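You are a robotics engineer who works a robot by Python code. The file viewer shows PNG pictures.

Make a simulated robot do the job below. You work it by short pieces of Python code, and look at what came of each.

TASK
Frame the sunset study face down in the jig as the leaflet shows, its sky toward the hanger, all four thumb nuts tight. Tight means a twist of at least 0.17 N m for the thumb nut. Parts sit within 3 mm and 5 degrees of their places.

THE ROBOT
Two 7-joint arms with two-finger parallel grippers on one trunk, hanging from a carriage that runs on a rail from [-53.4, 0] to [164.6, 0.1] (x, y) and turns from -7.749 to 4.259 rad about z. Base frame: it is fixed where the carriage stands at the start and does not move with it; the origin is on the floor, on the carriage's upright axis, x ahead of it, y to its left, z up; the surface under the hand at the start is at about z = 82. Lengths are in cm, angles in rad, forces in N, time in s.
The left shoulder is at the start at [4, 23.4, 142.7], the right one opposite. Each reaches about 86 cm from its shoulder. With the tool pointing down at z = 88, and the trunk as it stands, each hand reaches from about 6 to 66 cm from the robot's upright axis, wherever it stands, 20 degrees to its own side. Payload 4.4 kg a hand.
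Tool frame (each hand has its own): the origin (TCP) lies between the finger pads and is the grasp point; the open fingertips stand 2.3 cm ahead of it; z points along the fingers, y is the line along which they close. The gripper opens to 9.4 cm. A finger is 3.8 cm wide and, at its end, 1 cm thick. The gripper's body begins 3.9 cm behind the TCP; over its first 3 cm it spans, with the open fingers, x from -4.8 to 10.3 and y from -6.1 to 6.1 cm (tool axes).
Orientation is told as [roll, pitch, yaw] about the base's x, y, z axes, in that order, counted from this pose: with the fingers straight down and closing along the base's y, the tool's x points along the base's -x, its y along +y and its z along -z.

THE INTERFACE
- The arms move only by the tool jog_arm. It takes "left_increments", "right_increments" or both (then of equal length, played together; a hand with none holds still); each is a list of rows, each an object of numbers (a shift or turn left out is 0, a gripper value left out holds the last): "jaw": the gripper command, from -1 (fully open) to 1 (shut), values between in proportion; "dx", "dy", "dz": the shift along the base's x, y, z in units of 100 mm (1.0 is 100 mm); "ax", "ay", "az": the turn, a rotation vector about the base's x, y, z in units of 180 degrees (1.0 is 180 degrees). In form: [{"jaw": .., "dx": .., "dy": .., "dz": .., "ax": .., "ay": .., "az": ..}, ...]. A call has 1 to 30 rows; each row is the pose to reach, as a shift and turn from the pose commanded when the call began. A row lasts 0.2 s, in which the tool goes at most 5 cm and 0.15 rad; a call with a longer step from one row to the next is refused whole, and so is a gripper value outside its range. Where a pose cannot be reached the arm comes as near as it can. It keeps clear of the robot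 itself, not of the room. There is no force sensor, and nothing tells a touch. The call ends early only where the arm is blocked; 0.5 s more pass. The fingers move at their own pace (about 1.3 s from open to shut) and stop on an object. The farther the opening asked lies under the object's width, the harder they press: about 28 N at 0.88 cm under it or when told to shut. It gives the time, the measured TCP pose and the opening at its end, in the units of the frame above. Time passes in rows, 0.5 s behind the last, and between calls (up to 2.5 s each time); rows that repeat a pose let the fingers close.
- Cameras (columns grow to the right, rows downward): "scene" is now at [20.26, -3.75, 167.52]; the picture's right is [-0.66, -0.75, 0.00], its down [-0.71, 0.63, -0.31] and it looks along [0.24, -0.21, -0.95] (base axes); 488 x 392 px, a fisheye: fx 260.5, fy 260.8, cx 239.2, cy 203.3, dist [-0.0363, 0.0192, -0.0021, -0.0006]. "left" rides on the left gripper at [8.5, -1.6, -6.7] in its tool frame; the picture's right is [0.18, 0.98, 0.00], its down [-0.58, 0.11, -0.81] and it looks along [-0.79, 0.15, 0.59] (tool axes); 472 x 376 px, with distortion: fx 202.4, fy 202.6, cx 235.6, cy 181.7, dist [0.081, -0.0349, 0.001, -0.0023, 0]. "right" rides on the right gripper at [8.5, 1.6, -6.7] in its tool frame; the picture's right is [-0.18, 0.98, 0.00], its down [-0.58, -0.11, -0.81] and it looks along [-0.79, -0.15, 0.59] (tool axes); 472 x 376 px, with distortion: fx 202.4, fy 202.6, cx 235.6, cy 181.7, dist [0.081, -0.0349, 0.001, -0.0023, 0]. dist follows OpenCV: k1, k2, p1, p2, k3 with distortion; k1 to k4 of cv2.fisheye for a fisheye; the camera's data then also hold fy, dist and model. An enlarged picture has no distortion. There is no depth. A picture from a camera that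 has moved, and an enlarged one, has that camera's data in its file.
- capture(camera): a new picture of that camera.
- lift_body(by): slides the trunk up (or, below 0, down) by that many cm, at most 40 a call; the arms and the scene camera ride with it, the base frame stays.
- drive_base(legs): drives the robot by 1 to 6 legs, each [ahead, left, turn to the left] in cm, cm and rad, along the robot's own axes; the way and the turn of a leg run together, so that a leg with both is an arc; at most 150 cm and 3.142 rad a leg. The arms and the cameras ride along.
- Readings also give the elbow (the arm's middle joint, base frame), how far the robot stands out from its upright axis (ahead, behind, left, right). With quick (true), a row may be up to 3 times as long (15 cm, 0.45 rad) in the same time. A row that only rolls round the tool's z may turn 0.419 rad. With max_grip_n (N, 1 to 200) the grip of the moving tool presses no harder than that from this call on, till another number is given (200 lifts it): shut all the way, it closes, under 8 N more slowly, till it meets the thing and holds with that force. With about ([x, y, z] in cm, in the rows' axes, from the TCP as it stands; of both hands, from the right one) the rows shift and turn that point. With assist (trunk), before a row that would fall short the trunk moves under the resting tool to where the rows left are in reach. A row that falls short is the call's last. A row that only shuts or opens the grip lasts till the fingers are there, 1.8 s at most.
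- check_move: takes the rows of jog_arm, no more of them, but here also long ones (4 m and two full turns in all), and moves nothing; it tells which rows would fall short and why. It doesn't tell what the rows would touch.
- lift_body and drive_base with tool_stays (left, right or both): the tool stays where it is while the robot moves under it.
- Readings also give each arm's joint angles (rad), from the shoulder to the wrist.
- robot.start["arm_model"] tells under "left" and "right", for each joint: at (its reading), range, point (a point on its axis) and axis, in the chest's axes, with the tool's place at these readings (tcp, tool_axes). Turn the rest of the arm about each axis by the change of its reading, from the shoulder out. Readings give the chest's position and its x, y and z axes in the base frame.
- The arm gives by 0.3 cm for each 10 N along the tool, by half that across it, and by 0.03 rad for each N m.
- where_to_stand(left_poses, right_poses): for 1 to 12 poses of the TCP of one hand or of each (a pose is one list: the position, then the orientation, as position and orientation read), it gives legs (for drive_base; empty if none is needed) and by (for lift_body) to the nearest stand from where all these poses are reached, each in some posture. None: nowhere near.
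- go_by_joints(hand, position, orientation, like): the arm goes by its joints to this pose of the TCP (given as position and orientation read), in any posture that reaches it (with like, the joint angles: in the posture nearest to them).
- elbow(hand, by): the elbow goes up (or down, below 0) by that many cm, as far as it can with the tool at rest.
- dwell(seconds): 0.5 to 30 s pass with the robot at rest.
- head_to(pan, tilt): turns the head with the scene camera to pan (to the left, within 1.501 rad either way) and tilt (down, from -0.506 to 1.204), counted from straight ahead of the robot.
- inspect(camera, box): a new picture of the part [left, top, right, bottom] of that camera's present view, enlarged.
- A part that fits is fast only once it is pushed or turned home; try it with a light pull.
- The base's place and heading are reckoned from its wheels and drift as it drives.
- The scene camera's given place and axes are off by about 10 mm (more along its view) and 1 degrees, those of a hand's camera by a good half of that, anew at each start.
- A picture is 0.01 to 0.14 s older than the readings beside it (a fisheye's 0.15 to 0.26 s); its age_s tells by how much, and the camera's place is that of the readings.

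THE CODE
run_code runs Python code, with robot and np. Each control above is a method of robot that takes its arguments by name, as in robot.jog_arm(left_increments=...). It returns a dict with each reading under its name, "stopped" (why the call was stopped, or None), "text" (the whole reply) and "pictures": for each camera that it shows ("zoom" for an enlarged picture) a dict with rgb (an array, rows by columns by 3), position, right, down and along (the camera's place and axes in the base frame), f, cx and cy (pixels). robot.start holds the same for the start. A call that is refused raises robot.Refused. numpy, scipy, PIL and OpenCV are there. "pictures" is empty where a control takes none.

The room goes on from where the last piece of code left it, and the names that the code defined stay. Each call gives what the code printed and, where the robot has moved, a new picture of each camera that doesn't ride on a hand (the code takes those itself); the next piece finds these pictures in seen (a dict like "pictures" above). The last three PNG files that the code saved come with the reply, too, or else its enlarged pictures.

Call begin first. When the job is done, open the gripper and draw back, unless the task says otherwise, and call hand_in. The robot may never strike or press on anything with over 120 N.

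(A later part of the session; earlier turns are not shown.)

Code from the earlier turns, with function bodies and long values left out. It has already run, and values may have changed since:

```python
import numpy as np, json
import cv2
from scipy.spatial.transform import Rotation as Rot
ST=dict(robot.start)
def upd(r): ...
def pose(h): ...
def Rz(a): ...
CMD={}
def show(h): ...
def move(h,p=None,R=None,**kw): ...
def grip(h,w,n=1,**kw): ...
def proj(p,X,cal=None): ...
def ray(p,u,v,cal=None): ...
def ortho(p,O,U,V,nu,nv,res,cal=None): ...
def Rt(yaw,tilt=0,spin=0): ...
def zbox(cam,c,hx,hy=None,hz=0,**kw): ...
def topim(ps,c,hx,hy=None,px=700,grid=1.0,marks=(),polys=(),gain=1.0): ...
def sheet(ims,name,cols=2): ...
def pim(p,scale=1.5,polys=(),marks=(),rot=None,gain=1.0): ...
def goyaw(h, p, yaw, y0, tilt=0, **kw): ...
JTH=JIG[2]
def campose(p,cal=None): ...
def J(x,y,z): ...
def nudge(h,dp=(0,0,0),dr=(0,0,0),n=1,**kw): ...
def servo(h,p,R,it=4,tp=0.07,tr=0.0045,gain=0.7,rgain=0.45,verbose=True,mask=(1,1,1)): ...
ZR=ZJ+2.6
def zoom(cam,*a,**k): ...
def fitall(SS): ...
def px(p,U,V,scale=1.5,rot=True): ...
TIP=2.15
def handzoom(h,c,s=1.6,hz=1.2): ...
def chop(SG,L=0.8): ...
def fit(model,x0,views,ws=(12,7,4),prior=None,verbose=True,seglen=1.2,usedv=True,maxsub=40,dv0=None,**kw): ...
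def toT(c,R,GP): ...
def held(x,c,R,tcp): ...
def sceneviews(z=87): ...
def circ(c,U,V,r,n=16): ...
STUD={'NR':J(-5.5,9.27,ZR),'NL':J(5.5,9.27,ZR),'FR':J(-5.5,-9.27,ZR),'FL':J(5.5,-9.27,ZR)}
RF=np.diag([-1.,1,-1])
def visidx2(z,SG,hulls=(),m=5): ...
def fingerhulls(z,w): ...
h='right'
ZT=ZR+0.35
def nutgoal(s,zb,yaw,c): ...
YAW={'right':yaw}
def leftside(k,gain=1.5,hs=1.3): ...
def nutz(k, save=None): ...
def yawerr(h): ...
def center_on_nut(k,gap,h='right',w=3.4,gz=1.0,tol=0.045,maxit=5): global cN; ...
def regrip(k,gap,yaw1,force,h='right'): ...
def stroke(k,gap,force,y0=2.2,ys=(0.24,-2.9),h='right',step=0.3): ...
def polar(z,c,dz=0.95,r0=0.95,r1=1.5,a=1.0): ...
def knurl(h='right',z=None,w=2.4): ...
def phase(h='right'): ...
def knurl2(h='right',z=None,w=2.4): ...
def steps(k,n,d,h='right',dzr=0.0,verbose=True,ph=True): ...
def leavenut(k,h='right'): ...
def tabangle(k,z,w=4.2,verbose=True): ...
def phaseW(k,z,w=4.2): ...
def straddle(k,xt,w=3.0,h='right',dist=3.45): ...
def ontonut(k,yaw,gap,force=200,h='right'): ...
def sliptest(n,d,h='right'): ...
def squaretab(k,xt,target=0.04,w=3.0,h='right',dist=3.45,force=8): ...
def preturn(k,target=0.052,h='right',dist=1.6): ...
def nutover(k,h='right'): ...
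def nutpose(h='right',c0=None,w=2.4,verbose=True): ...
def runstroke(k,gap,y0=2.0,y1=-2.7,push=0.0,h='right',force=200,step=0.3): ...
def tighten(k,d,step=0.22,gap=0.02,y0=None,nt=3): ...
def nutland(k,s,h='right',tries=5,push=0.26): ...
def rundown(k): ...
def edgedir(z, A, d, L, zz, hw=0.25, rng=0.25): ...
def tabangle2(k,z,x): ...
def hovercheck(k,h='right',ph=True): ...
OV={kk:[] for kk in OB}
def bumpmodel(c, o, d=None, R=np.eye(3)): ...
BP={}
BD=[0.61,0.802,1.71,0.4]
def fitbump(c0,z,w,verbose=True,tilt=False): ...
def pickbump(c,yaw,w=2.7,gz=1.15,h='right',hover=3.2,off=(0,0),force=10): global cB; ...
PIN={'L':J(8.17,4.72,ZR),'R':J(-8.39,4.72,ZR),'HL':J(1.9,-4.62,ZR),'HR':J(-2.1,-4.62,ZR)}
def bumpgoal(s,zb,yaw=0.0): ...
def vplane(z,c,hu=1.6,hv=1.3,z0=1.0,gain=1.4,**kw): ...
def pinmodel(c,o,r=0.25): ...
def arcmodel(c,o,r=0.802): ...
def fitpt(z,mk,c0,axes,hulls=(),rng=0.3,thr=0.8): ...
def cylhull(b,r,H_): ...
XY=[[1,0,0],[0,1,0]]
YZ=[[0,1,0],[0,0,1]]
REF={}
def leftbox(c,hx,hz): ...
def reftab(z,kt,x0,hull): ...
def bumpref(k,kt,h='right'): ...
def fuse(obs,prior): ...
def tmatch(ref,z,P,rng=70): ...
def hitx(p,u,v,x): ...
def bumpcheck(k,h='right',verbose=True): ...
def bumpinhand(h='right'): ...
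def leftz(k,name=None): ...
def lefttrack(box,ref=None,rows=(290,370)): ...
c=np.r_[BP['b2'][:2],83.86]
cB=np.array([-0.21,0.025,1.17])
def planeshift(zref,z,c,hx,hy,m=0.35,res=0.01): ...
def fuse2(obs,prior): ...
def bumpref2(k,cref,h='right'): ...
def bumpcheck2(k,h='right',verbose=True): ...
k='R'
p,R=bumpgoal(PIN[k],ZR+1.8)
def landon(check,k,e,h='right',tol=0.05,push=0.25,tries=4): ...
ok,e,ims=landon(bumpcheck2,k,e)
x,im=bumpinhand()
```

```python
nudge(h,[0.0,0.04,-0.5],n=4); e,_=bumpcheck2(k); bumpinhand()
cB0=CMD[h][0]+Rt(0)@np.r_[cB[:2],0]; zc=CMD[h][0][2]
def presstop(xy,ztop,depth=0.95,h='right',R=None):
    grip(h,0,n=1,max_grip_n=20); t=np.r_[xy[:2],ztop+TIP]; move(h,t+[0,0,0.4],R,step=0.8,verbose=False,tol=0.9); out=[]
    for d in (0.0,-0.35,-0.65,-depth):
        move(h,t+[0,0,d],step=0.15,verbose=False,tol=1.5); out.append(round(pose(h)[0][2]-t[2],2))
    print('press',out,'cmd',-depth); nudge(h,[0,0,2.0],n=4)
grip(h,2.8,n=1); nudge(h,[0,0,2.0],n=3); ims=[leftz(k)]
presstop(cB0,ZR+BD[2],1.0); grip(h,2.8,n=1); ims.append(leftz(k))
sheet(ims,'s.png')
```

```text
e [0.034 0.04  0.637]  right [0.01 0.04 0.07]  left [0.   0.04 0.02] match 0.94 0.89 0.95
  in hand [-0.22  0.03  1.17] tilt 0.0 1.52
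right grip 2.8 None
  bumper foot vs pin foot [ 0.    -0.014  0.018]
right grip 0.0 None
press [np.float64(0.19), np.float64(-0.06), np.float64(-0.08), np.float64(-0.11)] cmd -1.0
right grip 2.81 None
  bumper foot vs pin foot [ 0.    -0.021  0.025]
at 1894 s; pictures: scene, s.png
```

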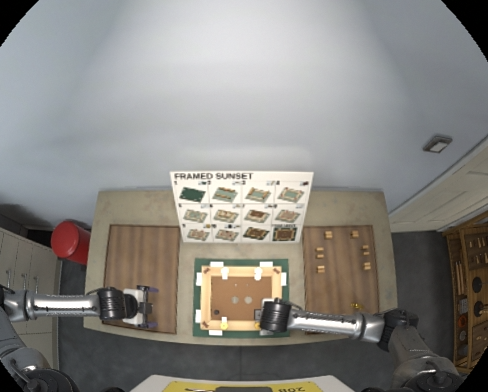

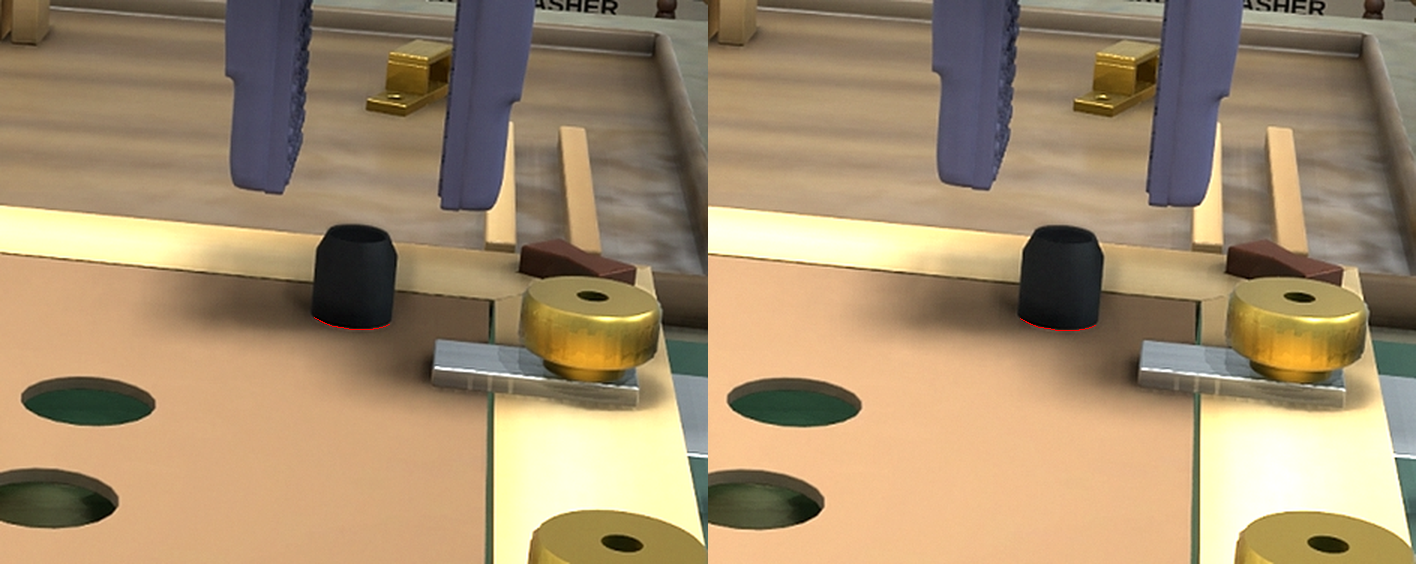

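```python
def shiftpx(a,b,box):
    l,t,r_,b_=box; f=lambda p:cv2.GaussianBlur(np.asarray(p['rgb']).astype(np.float32),(0,0),0.8)
    m=14; A_=f(a)[t:b_,l:r_]; l0,t0=max(l-m,0),max(t-m,0); B_=f(b)[t0:b_+m,l0:r_+m]
    res=cv2.matchTemplate(B_,A_,cv2.TM_CCOEFF_NORMED); v,u=np.unravel_index(np.argmax(res),res.shape)
    sub=lambda a,b,c:0.5*(a-c)/(a-2*b+c-1e-12); dv=sub(*res[v-1:v+2,u]) if 0<v<res.shape[0]-1 else 0
    return v+dv+t0-t
def pbox(z,P):
    q=proj(z,np.array(P)); return [int(max(q[:,0].min(),0)),int(max(q[:,1].min(),0)),int(q[:,0].max()),int(q[:,1].max())]
def pulltest(box,parts,h='right',lim=0.11,step=0.07,n=6):
    # parts: name -> corner points; the first is the pulled one. Rise in cm, seen by the left camera
    z0=zoom('left',box); z0c=CMD[h][0][2]; sc=np.linalg.norm(campose(z0)[0]-np.mean(list(parts.values())[0],0))/z0['f']
    for i in range(n):
        nudge(h,[0,0,step]); z=zoom('left',box); up={kk:round(shiftpx(z0,z,pbox(z0,P))*sc,2) for kk,P in parts.items()}; print('  cmd +%.2f'%(CMD[h][0][2]-z0c),up)
        if list(up.values())[0]>lim: break
    nudge(h,[0,0,z0c-CMD[h][0][2]-0.25],n=3); z2=zoom('left',box); print('  back',{kk:round(shiftpx(z0,z2,pbox(z0,P))*sc,2) for kk,P in parts.items()}); nudge(h,[0,0,0.2])
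    return [pim(zz,1.5,rot=True,gain=1.3) for zz in (z0,z)]
bx=lambda c,hy,z0,z1:[np.array(c)+[0,a*hy,b] for a in(-1,1) for b in (z0,z1)]
move(h,np.r_[cB0[:2],ZR+BD[2]+0.93-0.1],step=0.5,verbose=False,tol=0.9)
grip(h,0,n=1,max_grip_n=6); upd(robot.dwell(seconds=0.5))
ims=pulltest(REF[k]['box'],{'bumper':bx(REF[k]['Pl'],1.2,0.6,2.0),'tab':bx(STUD['NR']+[0,-2.4,0],0.7,-0.4,0.7),'hole':bx(J(-2.2,0.3,ZR),1.3,-0.5,0.5)})
grip(h,2.8,n=1); nudge(h,[0,0,3],n=3); ims.append(leftz(k)); sheet(ims,'s.png')
```

```text
right grip 1.56 None
  cmd +0.07 {'bumper': np.float64(0.04), 'tab': np.float64(0.02), 'hole': np.float64(0.03)}
  cmd +0.14 {'bumper': np.float64(0.12), 'tab': np.float64(0.12), 'hole': np.float64(0.08)}
  back {'bumper': np.float64(0.01), 'tab': np.float64(0.0), 'hole': np.float64(0.0)}
right grip 2.81 None
  bumper foot vs pin foot [0. 0. 0.]
at 1901 s; pictures: scene, s.png
```

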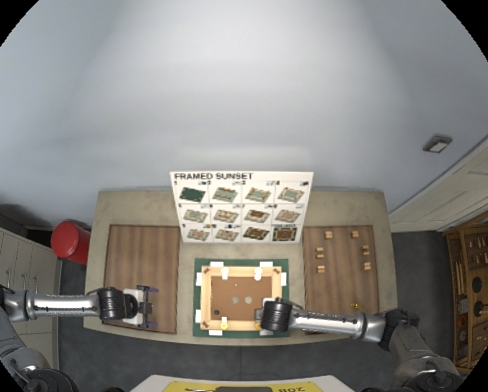

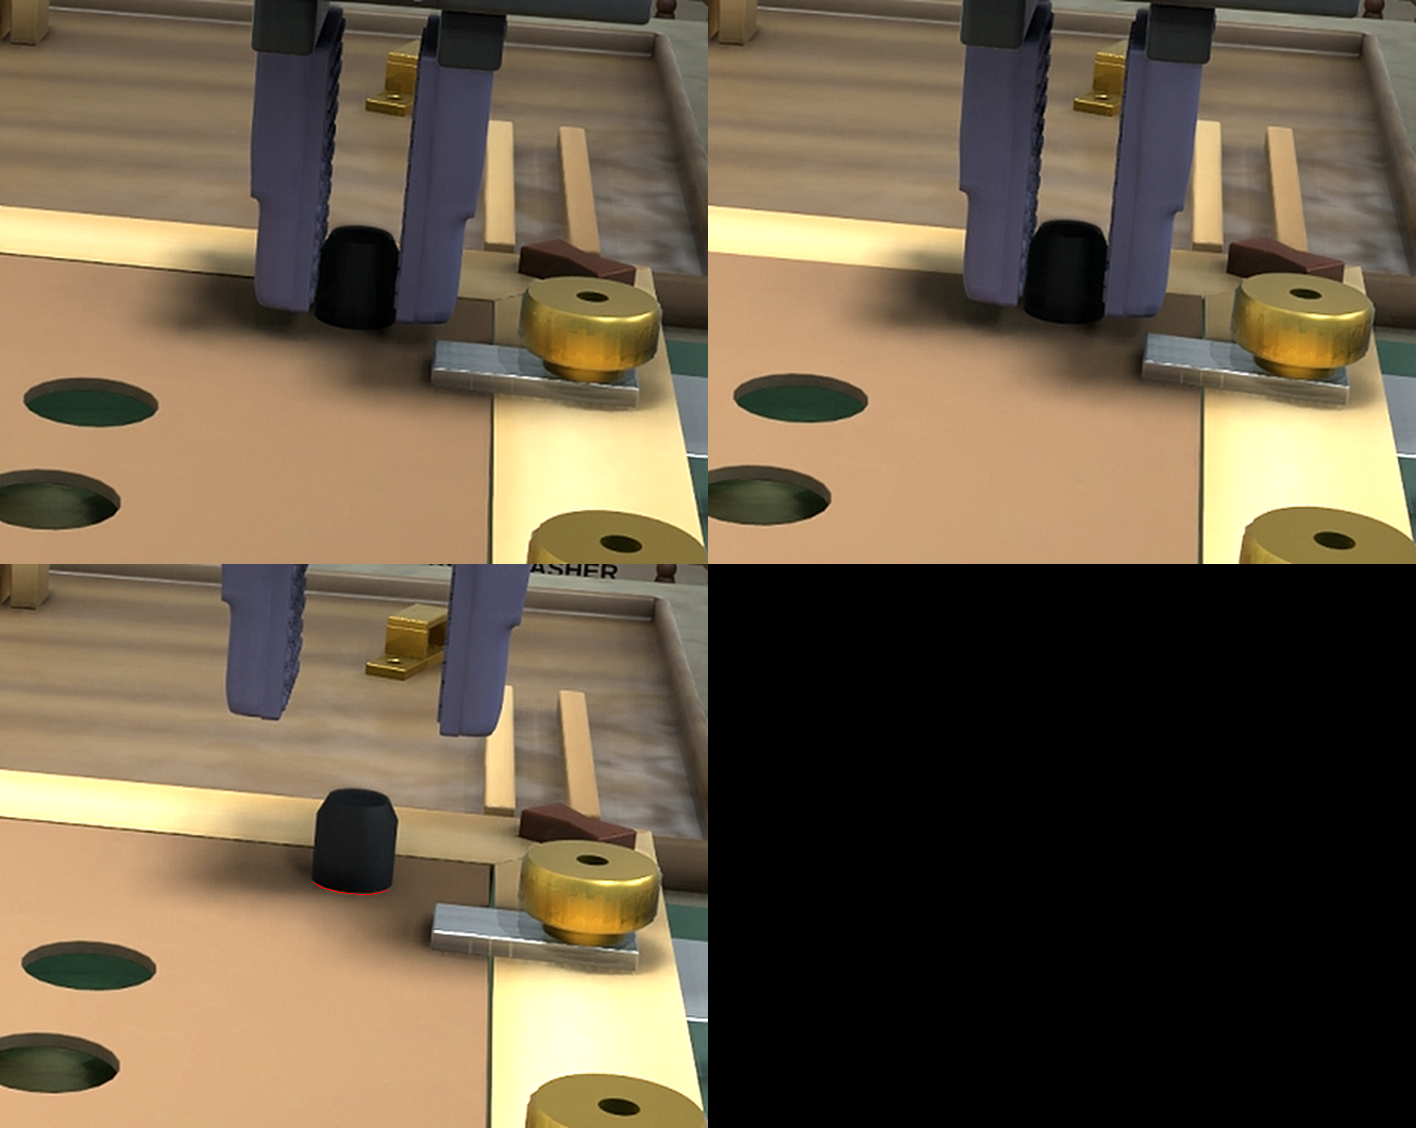

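```python
HD=[2.8,0.67,2.0,0.29,1.24,1.32,0.28]
def hangmodel(c,R,d=None):
    L,w,hx,r,bl,bh,th=HD if d is None else d; c=np.array(c,float); f=lambda P,z:np.c_[np.array(P),z*np.ones(len(P))]@R.T+c
    seg=lambda P:np.stack([P,np.roll(P,-1,0)],1)
    B_=seg(f([[bl,-w],[bl,w],[-bl,w],[-bl,-w]],bh)); S=[B_]
    for s in(-1,1):
        P=f([[s*(bl+0.1),-w],[s*L,-w],[s*L,w],[s*(bl+0.1),w]],0); S.append(seg(P)[:3]); S.append(circ(c+s*hx*R[:,0],R[:,0],R[:,1],r,12))
    return np.concatenate(S)   # 0-3 bridge, 4-6 + 7-18 the -x end, 19-21 + 22-33 the +x end
x0=np.r_[12.76,-17.25,82.88,-0.369,HD[:6]]
m=lambda x:hangmodel(x[:3],Rz(x[3]),np.r_[x[4:10],0.28])
vs=[(OV['h'][0],list(range(34))),(OV['h'][1],list(range(19))+[20])]
x=fit(m,x0,vs,ws=(8,4,3),prior=[.2,.2,.1,.05,.1,.05,.05,.05,.05,.1],seglen=0.4); xH=x[:4].copy(); HD=list(x[4:10])+[0.28]
sheet([pim(z,1.5,polys=m(x)[i]) for z,i in vs],'s0.png')
yaw=xH[3]; R=Rt(yaw); p=np.r_[xH[:2],82.6+TIP+0.45]
move(h,np.r_[CMD[h][0][:2],95],verbose=False,tol=0.9); grip(h,2.6,n=1); goyaw(h,np.r_[p[:2],94],yaw,YAW[h],verbose=False,tol=0.9); YAW[h]=yaw
move(h,p+[0,0,3],R,verbose=False,tol=0.9); servo(h,p+[0,0,3],R)
z=zbox(h,xH[:3]+[0,0,0.5],2.6,1.6,0.8); m=lambda x:hangmodel(x[:3],Rz(x[3]))
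idx=[i for i in range(19) if i in visidx2(z,m(xH),fingerhulls(z,2.6))]
x=fit(m,xH,[(z,idx)],ws=(12,6,3),prior=[.2,.2,.02,.03],usedv=False,seglen=0.4); pim(z,1.5,polys=m(x)[idx]).save('s.png'); xH2=x
```

```text
fit n 108 med 0.58 p90 1.0 [ 12.807 -17.219  82.874  -0.35    2.794   0.676   2.025   0.316   1.222   1.291]
right grip 3.13 None
right at [ 12.84 -17.31  88.39] err [-0.03  0.09 -0.19] [0.0001 0.0032 0.0012] bias [-0.06  0.3  -0.14]
fit n 38 med 0.94 p90 1.58 [ 12.831 -17.297  82.883  -0.329]
at 1909 s; pictures: scene, s0.png, s.png
```

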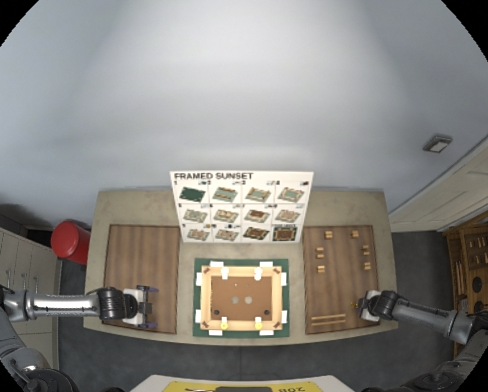

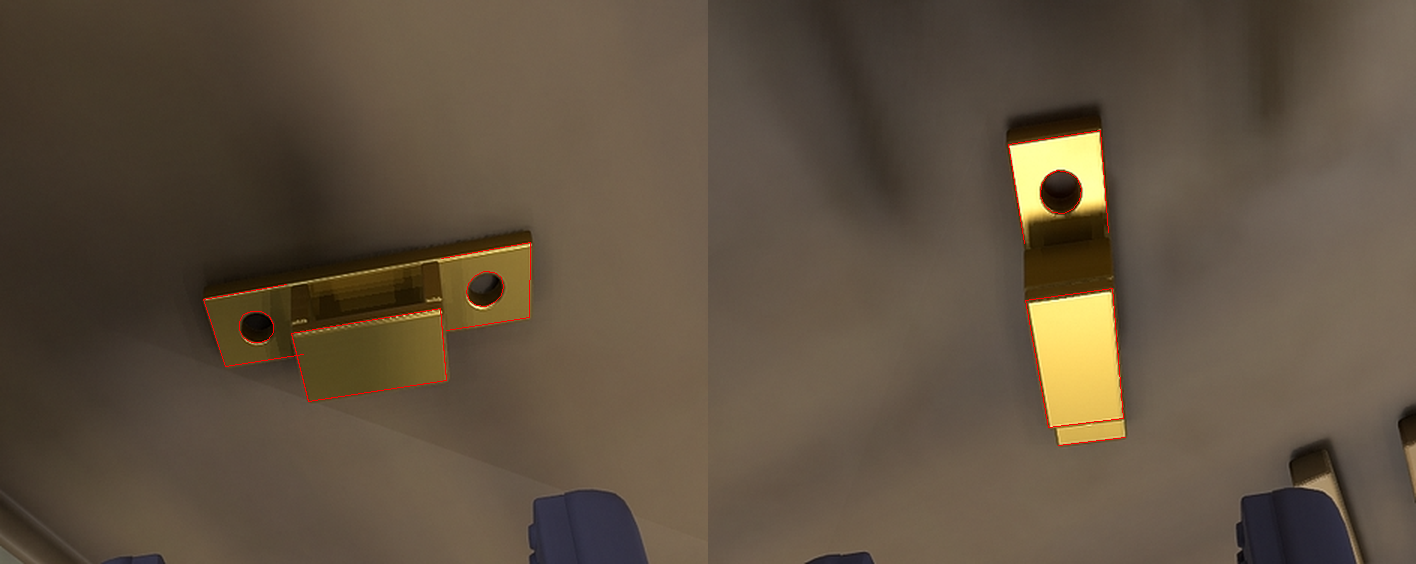

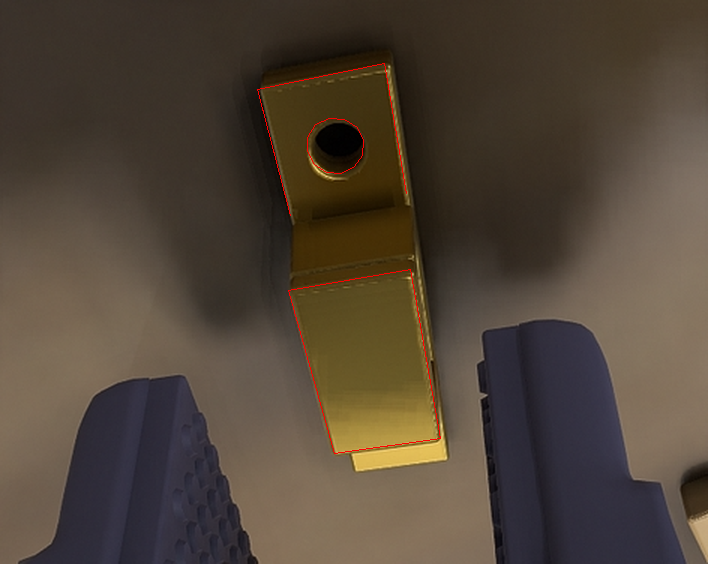

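```python
xh=(xH+xH2)/2; xh[3]=-0.345; R=Rt(xh[3]); YAW[h]=xh[3]; p=np.r_[xh[:2],82.6+TIP+0.2]
move(h,p+[0,0,1.8],R,step=0.8,verbose=False,tol=0.9); servo(h,p+[0,0,1.7],R,it=2); nudge(h,[0,0,-1.3],n=3); servo(h,p+[0,0,0.35],R,it=2); nudge(h,[0,0,p[2]-pose(h)[0][2]],n=2); show(h)
grip(h,0,n=1,max_grip_n=24); upd(robot.dwell(seconds=0.5)); show(h); GP=pose(h)
nudge(h,[0,0,4],n=5)
def heldhang(c0,R0_,h='right',prior=(.15,.1,.04,.02,.03,.03)):
    z=handzoom(h,[0.9,0,1.3],1.7,0.7); tcp=z['tcp']; m=lambda x:hangmodel(*held(x,c0,R0_,tcp)); S=m(np.zeros(6))
    def mm(x):
        S=m(x); return np.concatenate([S,[[S[4,1],S[4,1]+0.5*(S[4,0]-S[4,1])],[S[6,0],S[6,0]+0.5*(S[6,1]-S[6,0])]]])
    idx=[0,2,5,34,35]+list(range(7,19))
    x=fit(mm,np.zeros(6),[(z,idx)],ws=(12,6,3),prior=prior,usedv=False,seglen=0.3,thr=1.5)
    return c0+x[:3],Rot.from_rotvec(x[3:6]).as_matrix()@R0_,pim(z,1.5,gain=1.3,polys=mm(x)[idx])
c0,_=toT(np.r_[xh[:2],82.88],np.eye(3),GP); c0[1]=0; print(c0)
cH,RH,im=heldhang(c0,RF); print(cH.round(3),Rot.from_matrix(RH@RF.T).as_rotvec().round(3),ST['right_grip_width']); im.save('s.png')
```

```text
right at [ 12.8  -17.18  86.81] err [ 0.02 -0.08 -0.16] [-0.0012  0.0026 -0.003 ] bias [ 0.02 -0.05 -0.23]
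right at [ 12.68 -17.26  85.28] err [0.14 0.   0.02] [-0.002  -0.0025  0.001 ] bias [ 0.16  0.13 -0.04]
right p [ 12.92 -17.36  85.13] o [ 0.001  0.003 -0.346] w 2.67 q [ 0.05  1.12 -1.25  1.66  0.57 -0.65 -0.27] t 1912.8
right grip 1.38 None
right p [ 12.94 -17.36  85.13] o [ 0.001  0.003 -0.346] w 1.38 q [ 0.05  1.12 -1.25  1.66  0.57 -0.65 -0.27] t 1914.5
[0.14192836 0.         2.25048975]
fit n 12 med 0.32 p90 1.5 [ 0.109 -0.024 -0.001 -0.001  0.029  0.001]
[ 0.251 -0.024  2.249] [-0.001  0.029  0.001] 1.38
at 1916 s; pictures: scene, s.png
```

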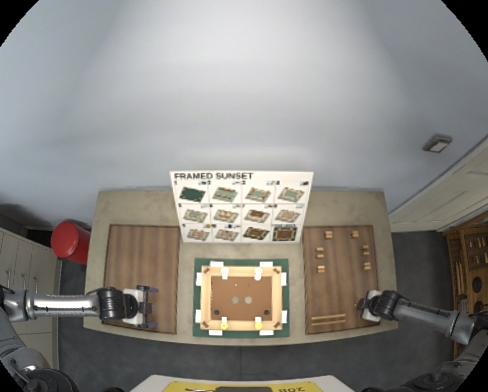

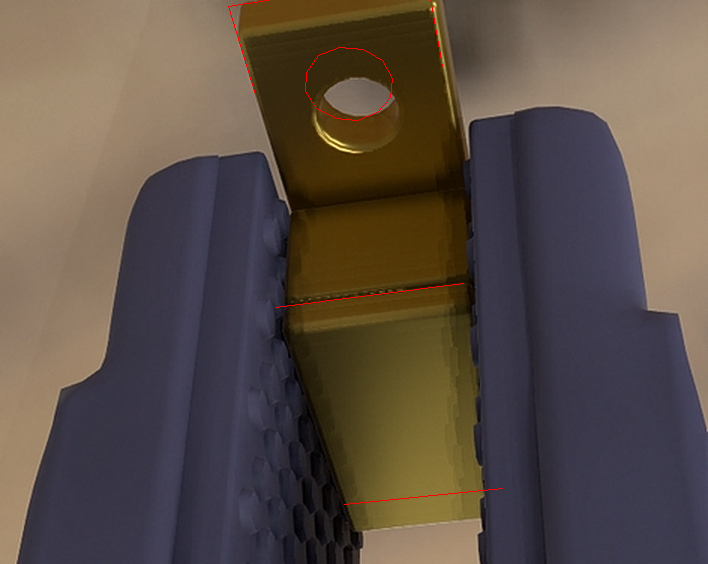

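```python
z=handzoom(h,[0.9,0,1.3],1.7,0.7); o,Q=z['tcp']
def hittool(z,u,v,zt):
    o,Q=z['tcp']; a,d=ray(*px(z,u,v,1.5,False)); a=Q.T@(a-o); d=Q.T@d; return a+d*(zt-a[2])/d[2]
for zt in (2.15,2.25):
    print(zt,'hole',hittool(z,357,115,zt).round(2),'end',hittool(z,340,22,zt).round(2),'bridge near',hittool(z,380,323,zt-1.29).round(2),'far',hittool(z,420,525,zt-1.29).round(2))
c0=hittool(z,357,115,2.2)-[2.02,0,0]
def heldhang(c0,R0_,h='right',prior=(.05,.05,.04,.01,.02,.02)):
    z=handzoom(h,[1.2,0,1.4],1.8,0.8); tcp=z['tcp']; m=lambda x:hangmodel(*held(x,c0,R0_,tcp)); S=m(np.zeros(6))
    def mm(x):
        S=m(x); return np.concatenate([S,[[S[4,1],S[4,1]+0.5*(S[4,0]-S[4,1])],[S[6,0],S[6,0]+0.5*(S[6,1]-S[6,0])]]])
    idx=[0,2,5,34,35]+list(range(7,19))
    x=fit(mm,np.zeros(6),[(z,idx)],ws=(6,4,3),prior=prior,usedv=False,seglen=0.3,thr=1.2)
    return c0+x[:3],Rot.from_rotvec(x[3:6]).as_matrix()@R0_,pim(z,1.5,gain=1.5,polys=mm(x)[idx])
cH,RH,im=heldhang(c0,RF); print(cH.round(3),Rot.from_matrix(RH@RF.T).as_rotvec().round(3))
# carry over the pins
k='H'; PC=(PIN['HL']+PIN['HR'])/2; R=Rt(JTH); p=np.r_[PC[:2],ZR+2.0+0.28]-R@cH
move(h,np.r_[CMD[h][0][:2],95],verbose=False,tol=0.9); goyaw(h,np.r_[p[:2],95],JTH,YAW[h],verbose=False,tol=0.9); YAW[h]=JTH
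move('left',[83,-26.5,98],verbose=False,tol=0.9)
move(h,p,R,step=1.0,verbose=False,tol=0.9); servo(h,p,R)
zr=zbox(h,PIN['HR']+[0,0,1.0],1.3,1.3,1.2); zl=zbox('left',PC+[0,0,1.4],1.5,1.0,1.4)
o,Q=pose(h)
sheet([im,pim(zr,1.5,gain=1.3,marks=[PIN['HR'],PIN['HL']]),pim(zl,1.5,gain=1.5,rot=True,polys=hangmodel(*held(np.zeros(6),cH,RH,(o,Q)))[19:],marks=[PIN['HR'],PIN['HL']])],'s.png')
```

```text
2.15 hole [ 2.04 -0.01  2.15] end [2.81 0.02 2.15] bridge near [1.21 0.02 0.86] far [-1.22 -0.08  0.86]
2.25 hole [ 1.97 -0.03  2.25] end [2.74 0.01 2.25] bridge near [ 1.11 -0.    0.96] far [-1.36 -0.1   0.96]
fit n 31 med 0.45 p90 1.32 [ 0.007  0.005 -0.028  0.003 -0.    -0.004]
[-0.009 -0.013  2.172] [ 0.003 -0.    -0.004]
right at [ 55.53 -26.92  90.98] err [ 0.02 -0.04  0.  ] [0.004  0.     0.0033] bias [-0.01  0.11 -0.04]
at 1924 s; pictures: scene, s.png
```

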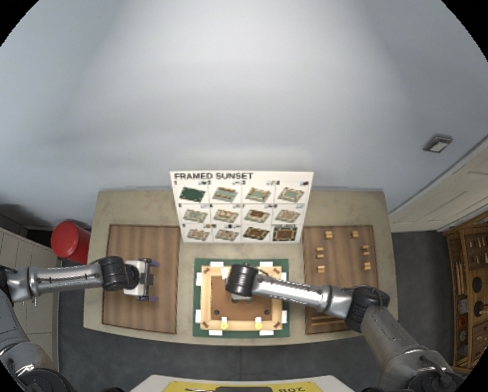

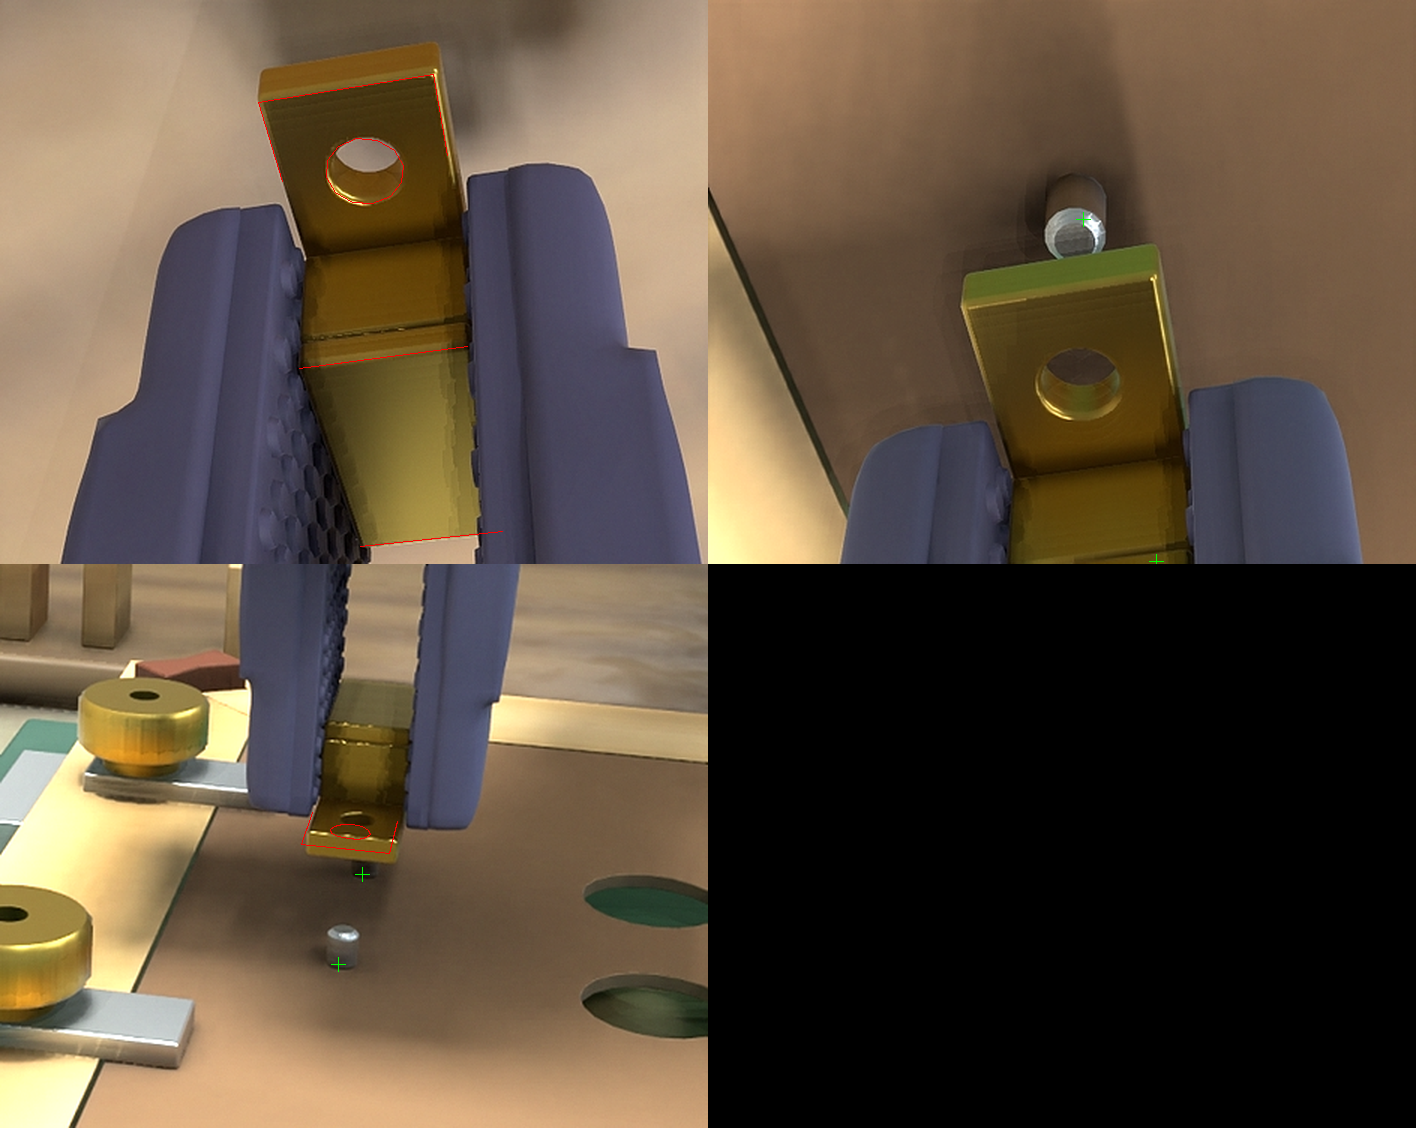

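```python
def endmodel(c,o):
    # c: bottom centre of the +x hole
    S=hangmodel(np.array(c)+[-HD[2],0,0.28],np.eye(3)); e=S[20]; lo=e-[0,0,0.28]
    return np.concatenate([chop(np.array([e,lo]),0.45),[[e[0],lo[0]],[e[1],lo[1]]],S[22:34]])
cref=np.r_[STUD['FR'][:2]+[0,2.6],ZT]; cz=(PIN['HR']+cref)/2+[0.3,0,0.5]
def hangref(h='right'):
    zr=zbox(h,cz,2.6,2.0,0.7); o,Q=zr['tcp']; c,R=held(np.zeros(6),cH,RH,(o,Q)); Br=c-HD[2]*R[:,0]-0.28*R[:,2]
    S=hangmodel(c,R); HH=[np.concatenate([S[4:7].reshape(-1,3),S[4:7].reshape(-1,3)-[0,0,0.28]])]+fingerhulls(zr,1.38)
    Pr,Sr=fitpt(zr,pinmodel,PIN['HR'],XY,HH)
    box=leftbox(PIN['HL']+[0,0,0.9],1.0,1.0); zl=lefttrack(box); Pl,Sl=fitpt(zl,pinmodel,PIN['HL'],YZ); Bl,Sb=fitpt(zl,endmodel,Pl+(Br-Pr)*[0,1,1],YZ)
    REF['H']=dict(zr=zr,Pr=Pr,box=box,zl=zl,Pl=Pl,Bl=Bl,cref=cref); print('pin',Pr.round(2),Pl.round(2))
    return [pim(zr,1.5,gain=1.3,polys=list(Sr)+[[cref+[a*1.1,b*0.6,0] for a,b in((-1,-1),(1,-1),(1,1),(-1,1))]]),pim(zl,1.5,gain=1.6,rot=True,polys=np.concatenate([Sl,Sb]))]
def hangcheck(k='H',h='right',verbose=True):
    r=REF['H']; zr=zbox(h,cz,2.6,2.0,0.7); o,Q=zr['tcp']; c,R=held(np.zeros(6),cH,RH,(o,Q)); Br=c-HD[2]*R[:,0]-0.28*R[:,2]
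    sh,q1=planeshift(r['zr'],zr,r['cref'],1.1,0.6); Pr=r['Pr']+sh
    zl=lefttrack(r['box'],r['zl'],rows=(5,110)); Pl=r['Pl']
    s2,qq=tmatch(r['zl'],zl,np.array([r['Bl']+[0,a,b] for a in (-1.4,1.4) for b in (-0.15,1.7)])); Bl=hitx(zl,*(proj(r['zl'],r['Bl'])+s2),r['Bl'][0])
    e=fuse2([(r['cref']-campose(zr)[0],Pr-Br),(Pl-campose(zl)[0],Pl-Bl)],Pr-Br)+[0,0,0.6]
    if verbose: print('e',e.round(3),' right',(Pr-Br).round(2),' left',(Pl-Bl).round(2),'match',round(q1,2),round(qq,2),zl['sh'])
    return e,[pim(zr,1.5,gain=1.3,polys=pinmodel(Pr,campose(zr)[0])[4:10]),pim(zl,1.5,gain=1.6,rot=True,polys=np.concatenate([endmodel(Bl,None),pinmodel(Pl,campose(zl)[0])[:10]]))]
ims=hangref(); e,_=hangcheck()
nudge(h,[e[0],e[1],e[2]+0.35],n=4); e,ims2=hangcheck(); sheet(ims+ims2,'s.png')
```

```text
pin [ 53.38 -27.02  86.53] [ 57.56 -26.91  86.54]
e [-0.056 -0.096 -1.609]  right [-0.1  -0.06 -2.05]  left [ 0.   -0.08 -2.19] match 0.93 1.0 ((np.int64(0), np.int64(0)), 0.99)
e [-0.233 -0.097 -0.504]  right [-0.28 -0.06 -0.95]  left [ 0.   -0.06 -1.01] match 0.69 0.75 ((np.int64(-1), np.int64(0)), 0.95)
at 1925 s; pictures: scene, s.png
```

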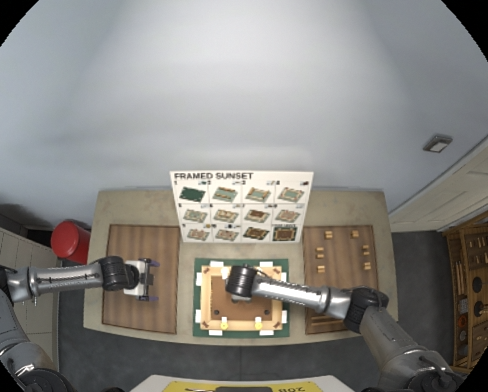

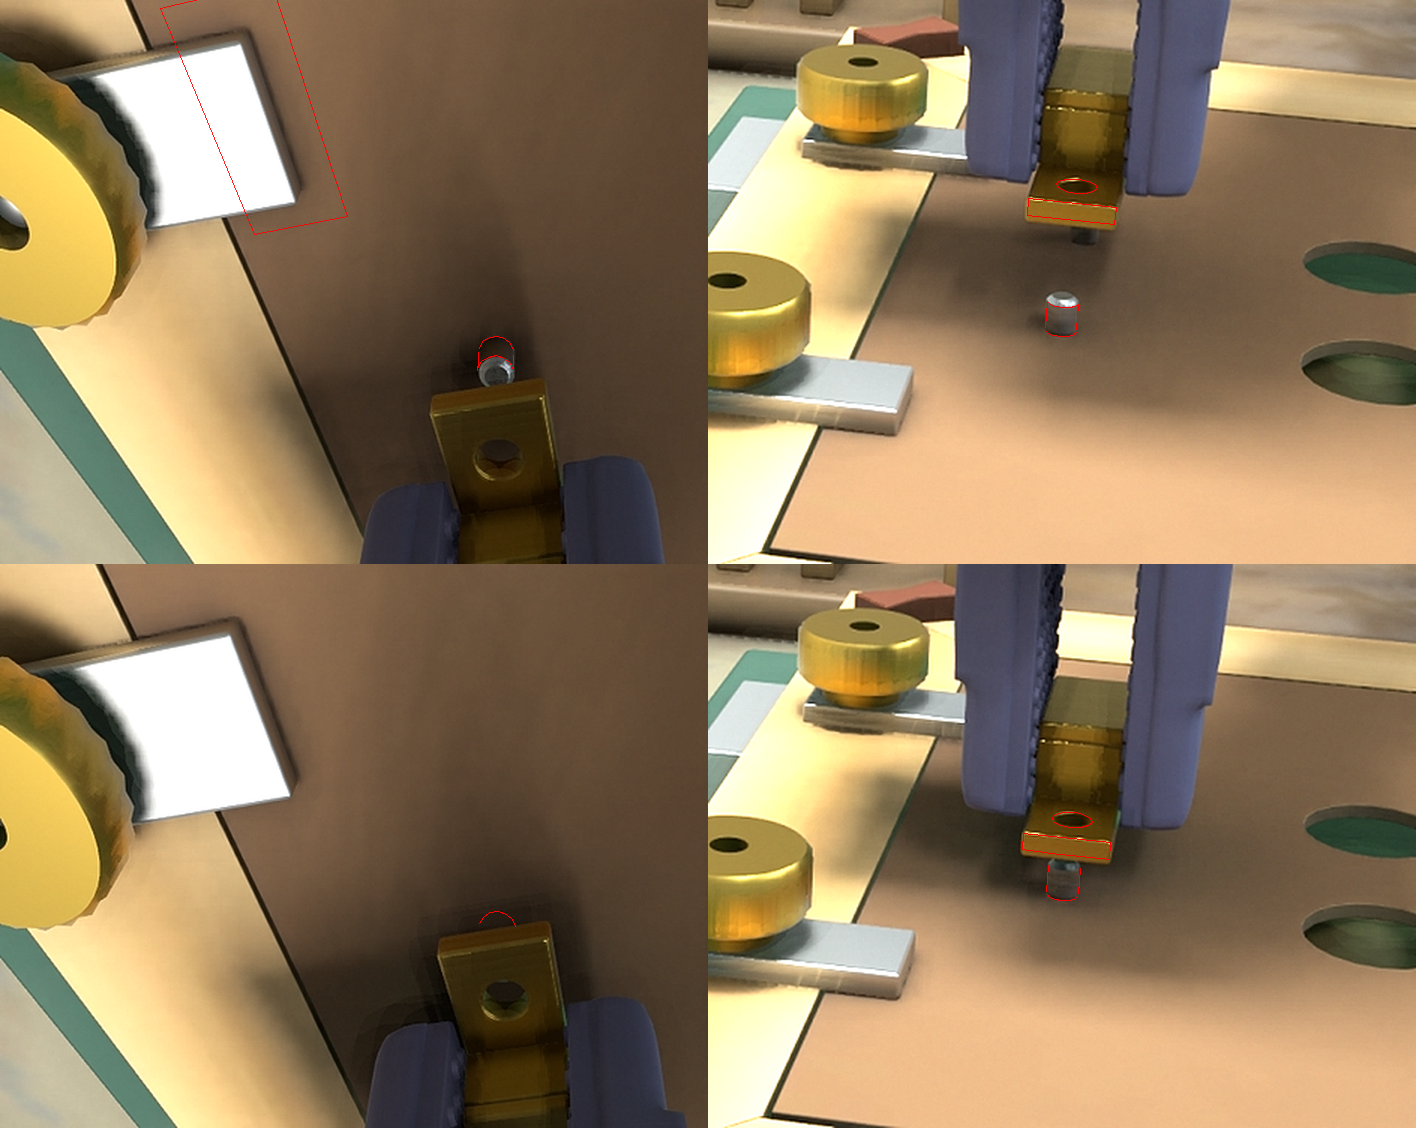

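```python
REF['H']['cref']=cref+[0.5,0,0]
def hangcheck(k='H',h='right',verbose=True):
    r=REF['H']; zr=zbox(h,cz,2.6,2.0,0.7); o,Q=zr['tcp']; c,R=held(np.zeros(6),cH,RH,(o,Q)); Br=c-HD[2]*R[:,0]-0.28*R[:,2]
    sh,q1=planeshift(r['zr'],zr,r['cref'],0.6,0.5); Pr=r['Pr']+sh
    zl=lefttrack(r['box'],r['zl'],rows=(5,110)); Pl=r['Pl']
    s2,qq=tmatch(r['zl'],zl,np.array([r['Bl']+[0,a,b] for a in (-0.9,0.9) for b in (-0.3,1.9)])); Bl=hitx(zl,*(proj(r['zl'],r['Bl'])+s2),r['Bl'][0])
    e=fuse2([(r['cref']-campose(zr)[0],Pr-Br),(Pl-campose(zl)[0],Pl-Bl)],Pr-Br)+[0,0,0.65]
    if verbose: print('e',e.round(3),' right',(Pr-Br).round(2),' left',(Pl-Bl).round(2),'match',round(q1,2),round(qq,2),zl['sh'][1])
    return e,[pim(zr,1.5,gain=1.6,polys=pinmodel(Pr,campose(zr)[0])[4:10]),pim(zl,1.5,gain=1.6,rot=True,polys=np.concatenate([endmodel(Bl,None),pinmodel(Pl,campose(zl)[0])[:10]]))]
e,_=hangcheck()
ok,e,ims=landon(hangcheck,'H',e*[0.7,0.7,1],tol=0.06,tries=1); c_,R_,im=heldhang(cH,RH); print(c_.round(3),Rot.from_matrix(R_@RF.T).as_rotvec().round(3)); sheet(ims+[im],'s.png')
```

```text
e [-0.035 -0.076 -0.373]  right [-0.06 -0.06 -0.95]  left [ 0.   -0.06 -1.01] match 0.98 0.83 0.95
e [-0.037  0.019 -0.238]  right [-0.1   0.06 -0.71]  left [ 0.    0.04 -0.88] match 0.99 0.82 0.94
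e [-0.032  0.048  0.334]  right [-0.06  0.06 -0.24]  left [ 0.    0.06 -0.31] match 0.98 0.72 0.79
entered
fit n 29 med 0.45 p90 1.3 [ 0.023  0.    -0.019  0.002  0.006 -0.   ]
[ 0.014 -0.012  2.153] [ 0.005  0.006 -0.004]
at 1927 s; pictures: scene, s.png
```

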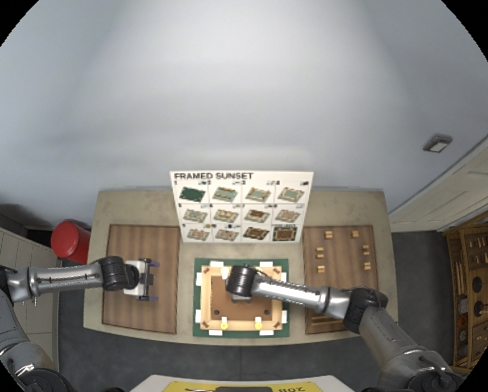

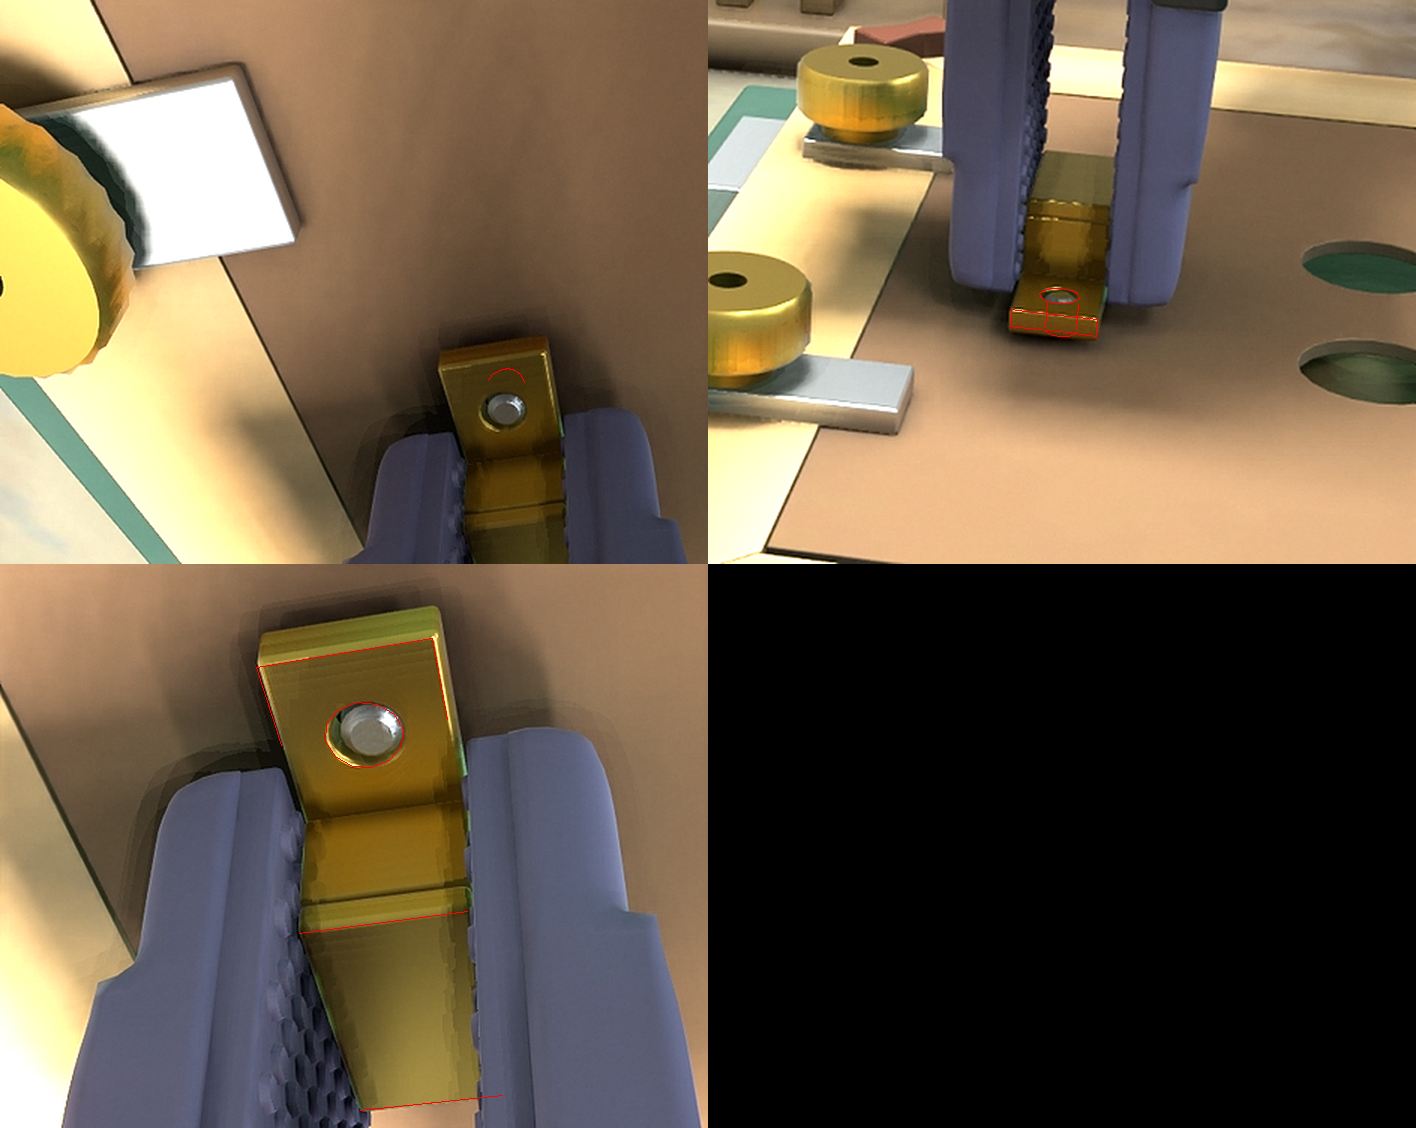

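```python
nudge(h,[-0.02,0.05,-0.45],n=4); e,ims=hangcheck(); cH0=CMD[h][0].copy(); show(h)
grip(h,2.6,n=1); nudge(h,[0,0,2.2],n=3)
z1=zoom('left',REF['H']['box'])
presstop(cH0,ZR+1.6,1.0); grip(h,2.6,n=1)
z2=zoom('left',REF['H']['box'])
move(h,np.r_[cH0[:2],ZR+TIP+0.35],step=0.5,verbose=False,tol=0.9)
grip(h,0,n=1,max_grip_n=6); upd(robot.dwell(seconds=0.5))
ims=pulltest(REF['H']['box'],{'hanger':bx(REF['H']['Pl'],0.8,-0.2,1.2),'tab':bx(STUD['FL']+[0,2.2,0],0.7,-0.4,0.7),'hole':bx(J(2.2,-0.8,ZR),0.5,-0.5,0.5)})
grip(h,2.6,n=1); nudge(h,[0,0,3],n=3)
sheet([pim(zz,1.5,rot=True,gain=1.3) for zz in (z1,z2)]+ims,'s.png')
```

```text
e [-0.044  0.028  0.549]  right [-0.08  0.06 -0.02]  left [ 0.    0.04 -0.09] match 0.96 0.6 0.77
right p [ 55.53 -27.08  88.95] o [-0.002  0.    -0.001] w 1.38 q [ 0.36  0.26 -1.38  1.58  0.4  -1.41 -0.27] t 1928.0
right grip 2.56 None
right grip 0.01 None
press [np.float64(0.28), np.float64(0.05), np.float64(0.03), np.float64(0.01)] cmd -1.0
right grip 2.59 None
right grip 1.36 None
  cmd +0.07 {'hanger': np.float64(0.03), 'tab': np.float64(0.01), 'hole': np.float64(0.03)}
  cmd +0.14 {'hanger': np.float64(0.05), 'tab': np.float64(0.02), 'hole': np.float64(0.05)}
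  cmd +0.21 {'hanger': np.float64(0.09), 'tab': np.float64(0.07), 'hole': np.float64(0.08)}
  cmd +0.28 {'hanger': np.float64(0.07), 'tab': np.float64(0.06), 'hole': np.float64(0.06)}
  cmd +0.35 {'hanger': np.float64(0.12), 'tab': np.float64(0.14), 'hole': np.float64(0.09)}
  back {'hanger': np.float64(0.01), 'tab': np.float64(0.01), 'hole': np.float64(0.02)}
right grip 2.6 None
at 1950 s; pictures: scene, s.png
```

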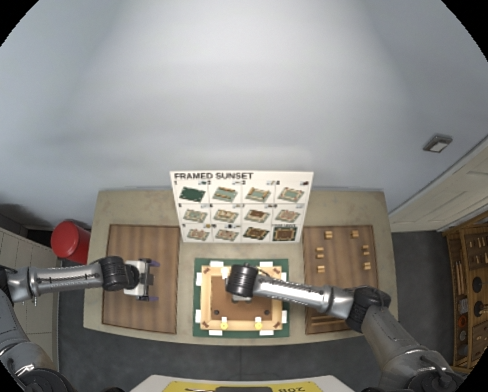

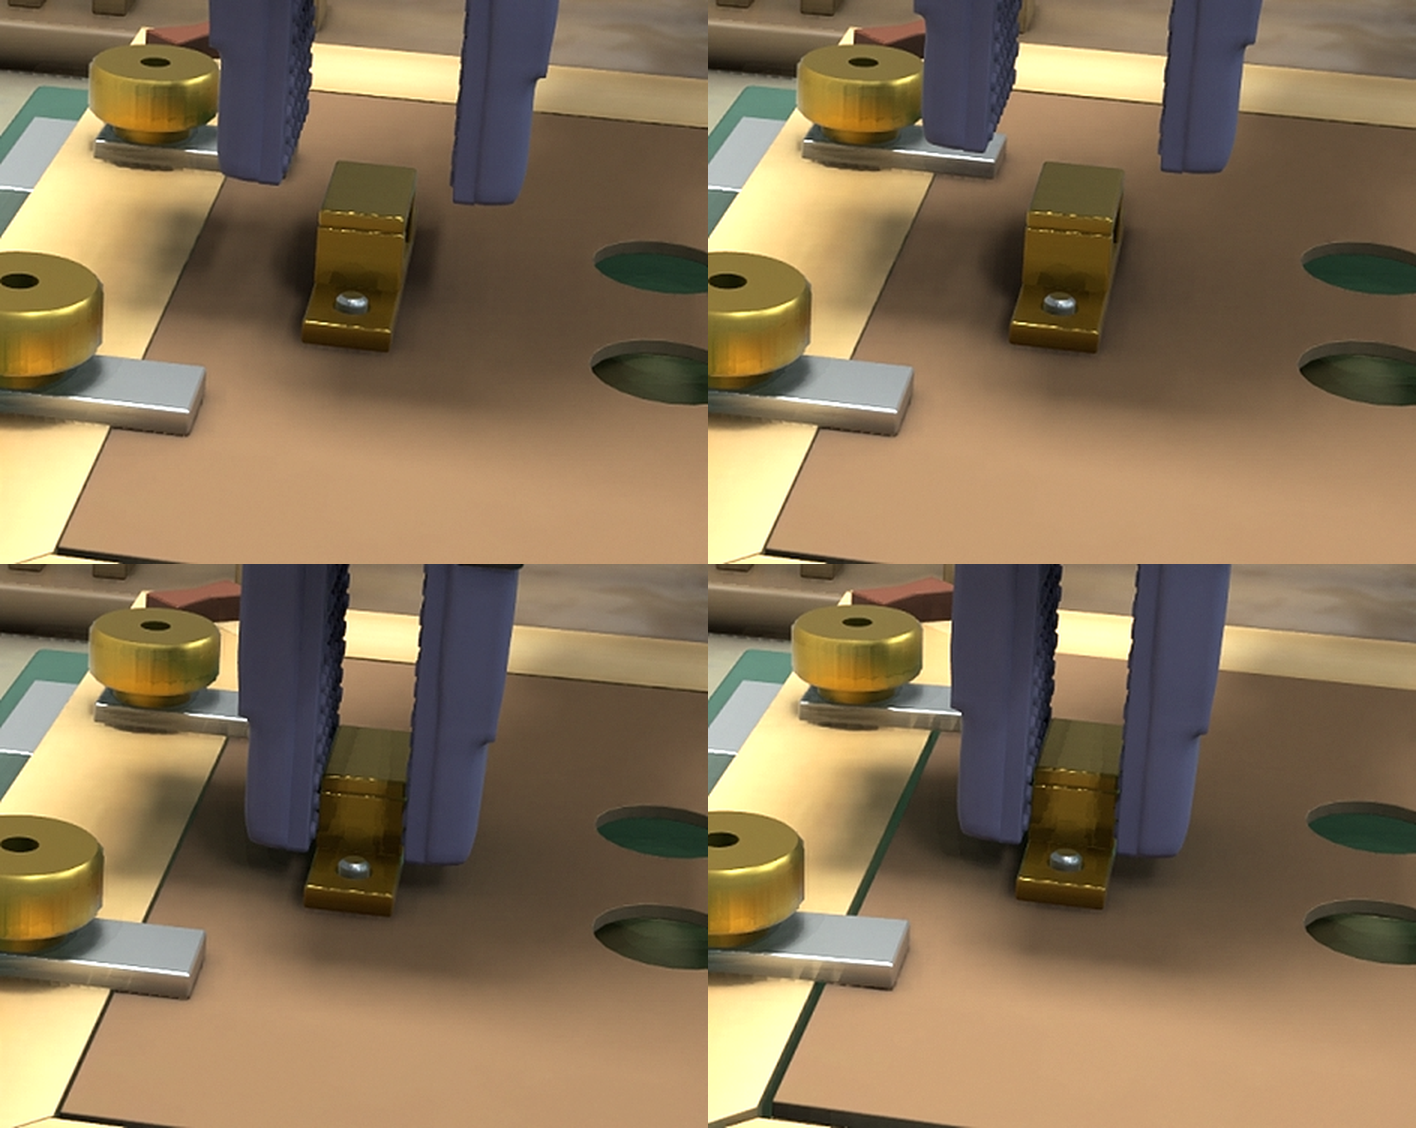

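```python
move(h,np.r_[CMD[h][0][:2],94],verbose=False,tol=0.9)
for sx,sy in ((1,-1),(1,1),(-1,1),(-1,-1)):
    t=J(sx*11.75,sy*9.25,0)
    move(h,np.r_[t[:2],94],Rt(0),verbose=False,tol=0.9); servo(h,np.r_[t[:2],93.5],Rt(0),it=2,verbose=False); xy=CMD[h][0][:2].copy()
    presstop(xy,ZR+0.6,1.1); move(h,np.r_[xy,94],verbose=False,tol=0.9)
grip(h,4.2,n=1); move(h,[25,-20,98],verbose=False,tol=0.9); upd(robot.dwell(seconds=0.5))
SS=sceneviews(); XR=fitall(SS); topim(SS,J(0,0,ZR),16.5,13.5,px=1400,grid=0).save('s.png')
```

```text
right grip 0.03 None
press [np.float64(0.27), np.float64(0.02), np.float64(0.01), np.float64(0.0)] cmd -1.1
right grip 0.03 None
press [np.float64(0.29), np.float64(0.09), np.float64(0.08), np.float64(0.07)] cmd -1.1
right grip 0.03 None
press [np.float64(0.15), np.float64(-0.06), np.float64(-0.06), np.float64(-0.07)] cmd -1.1
right grip 0.03 None
press [np.float64(0.22), np.float64(-0.09), np.float64(-0.09), np.float64(-0.1)] cmd -1.1
right grip 4.12 None
1 [  0.009 -10.946] 0.0003
3 [-0.02 10.77] -0.0008
2 [-13.437  -0.097] 0.0011
0 [13.436 -0.104] -0.0001
at 1995 s; pictures: scene, s.png
```

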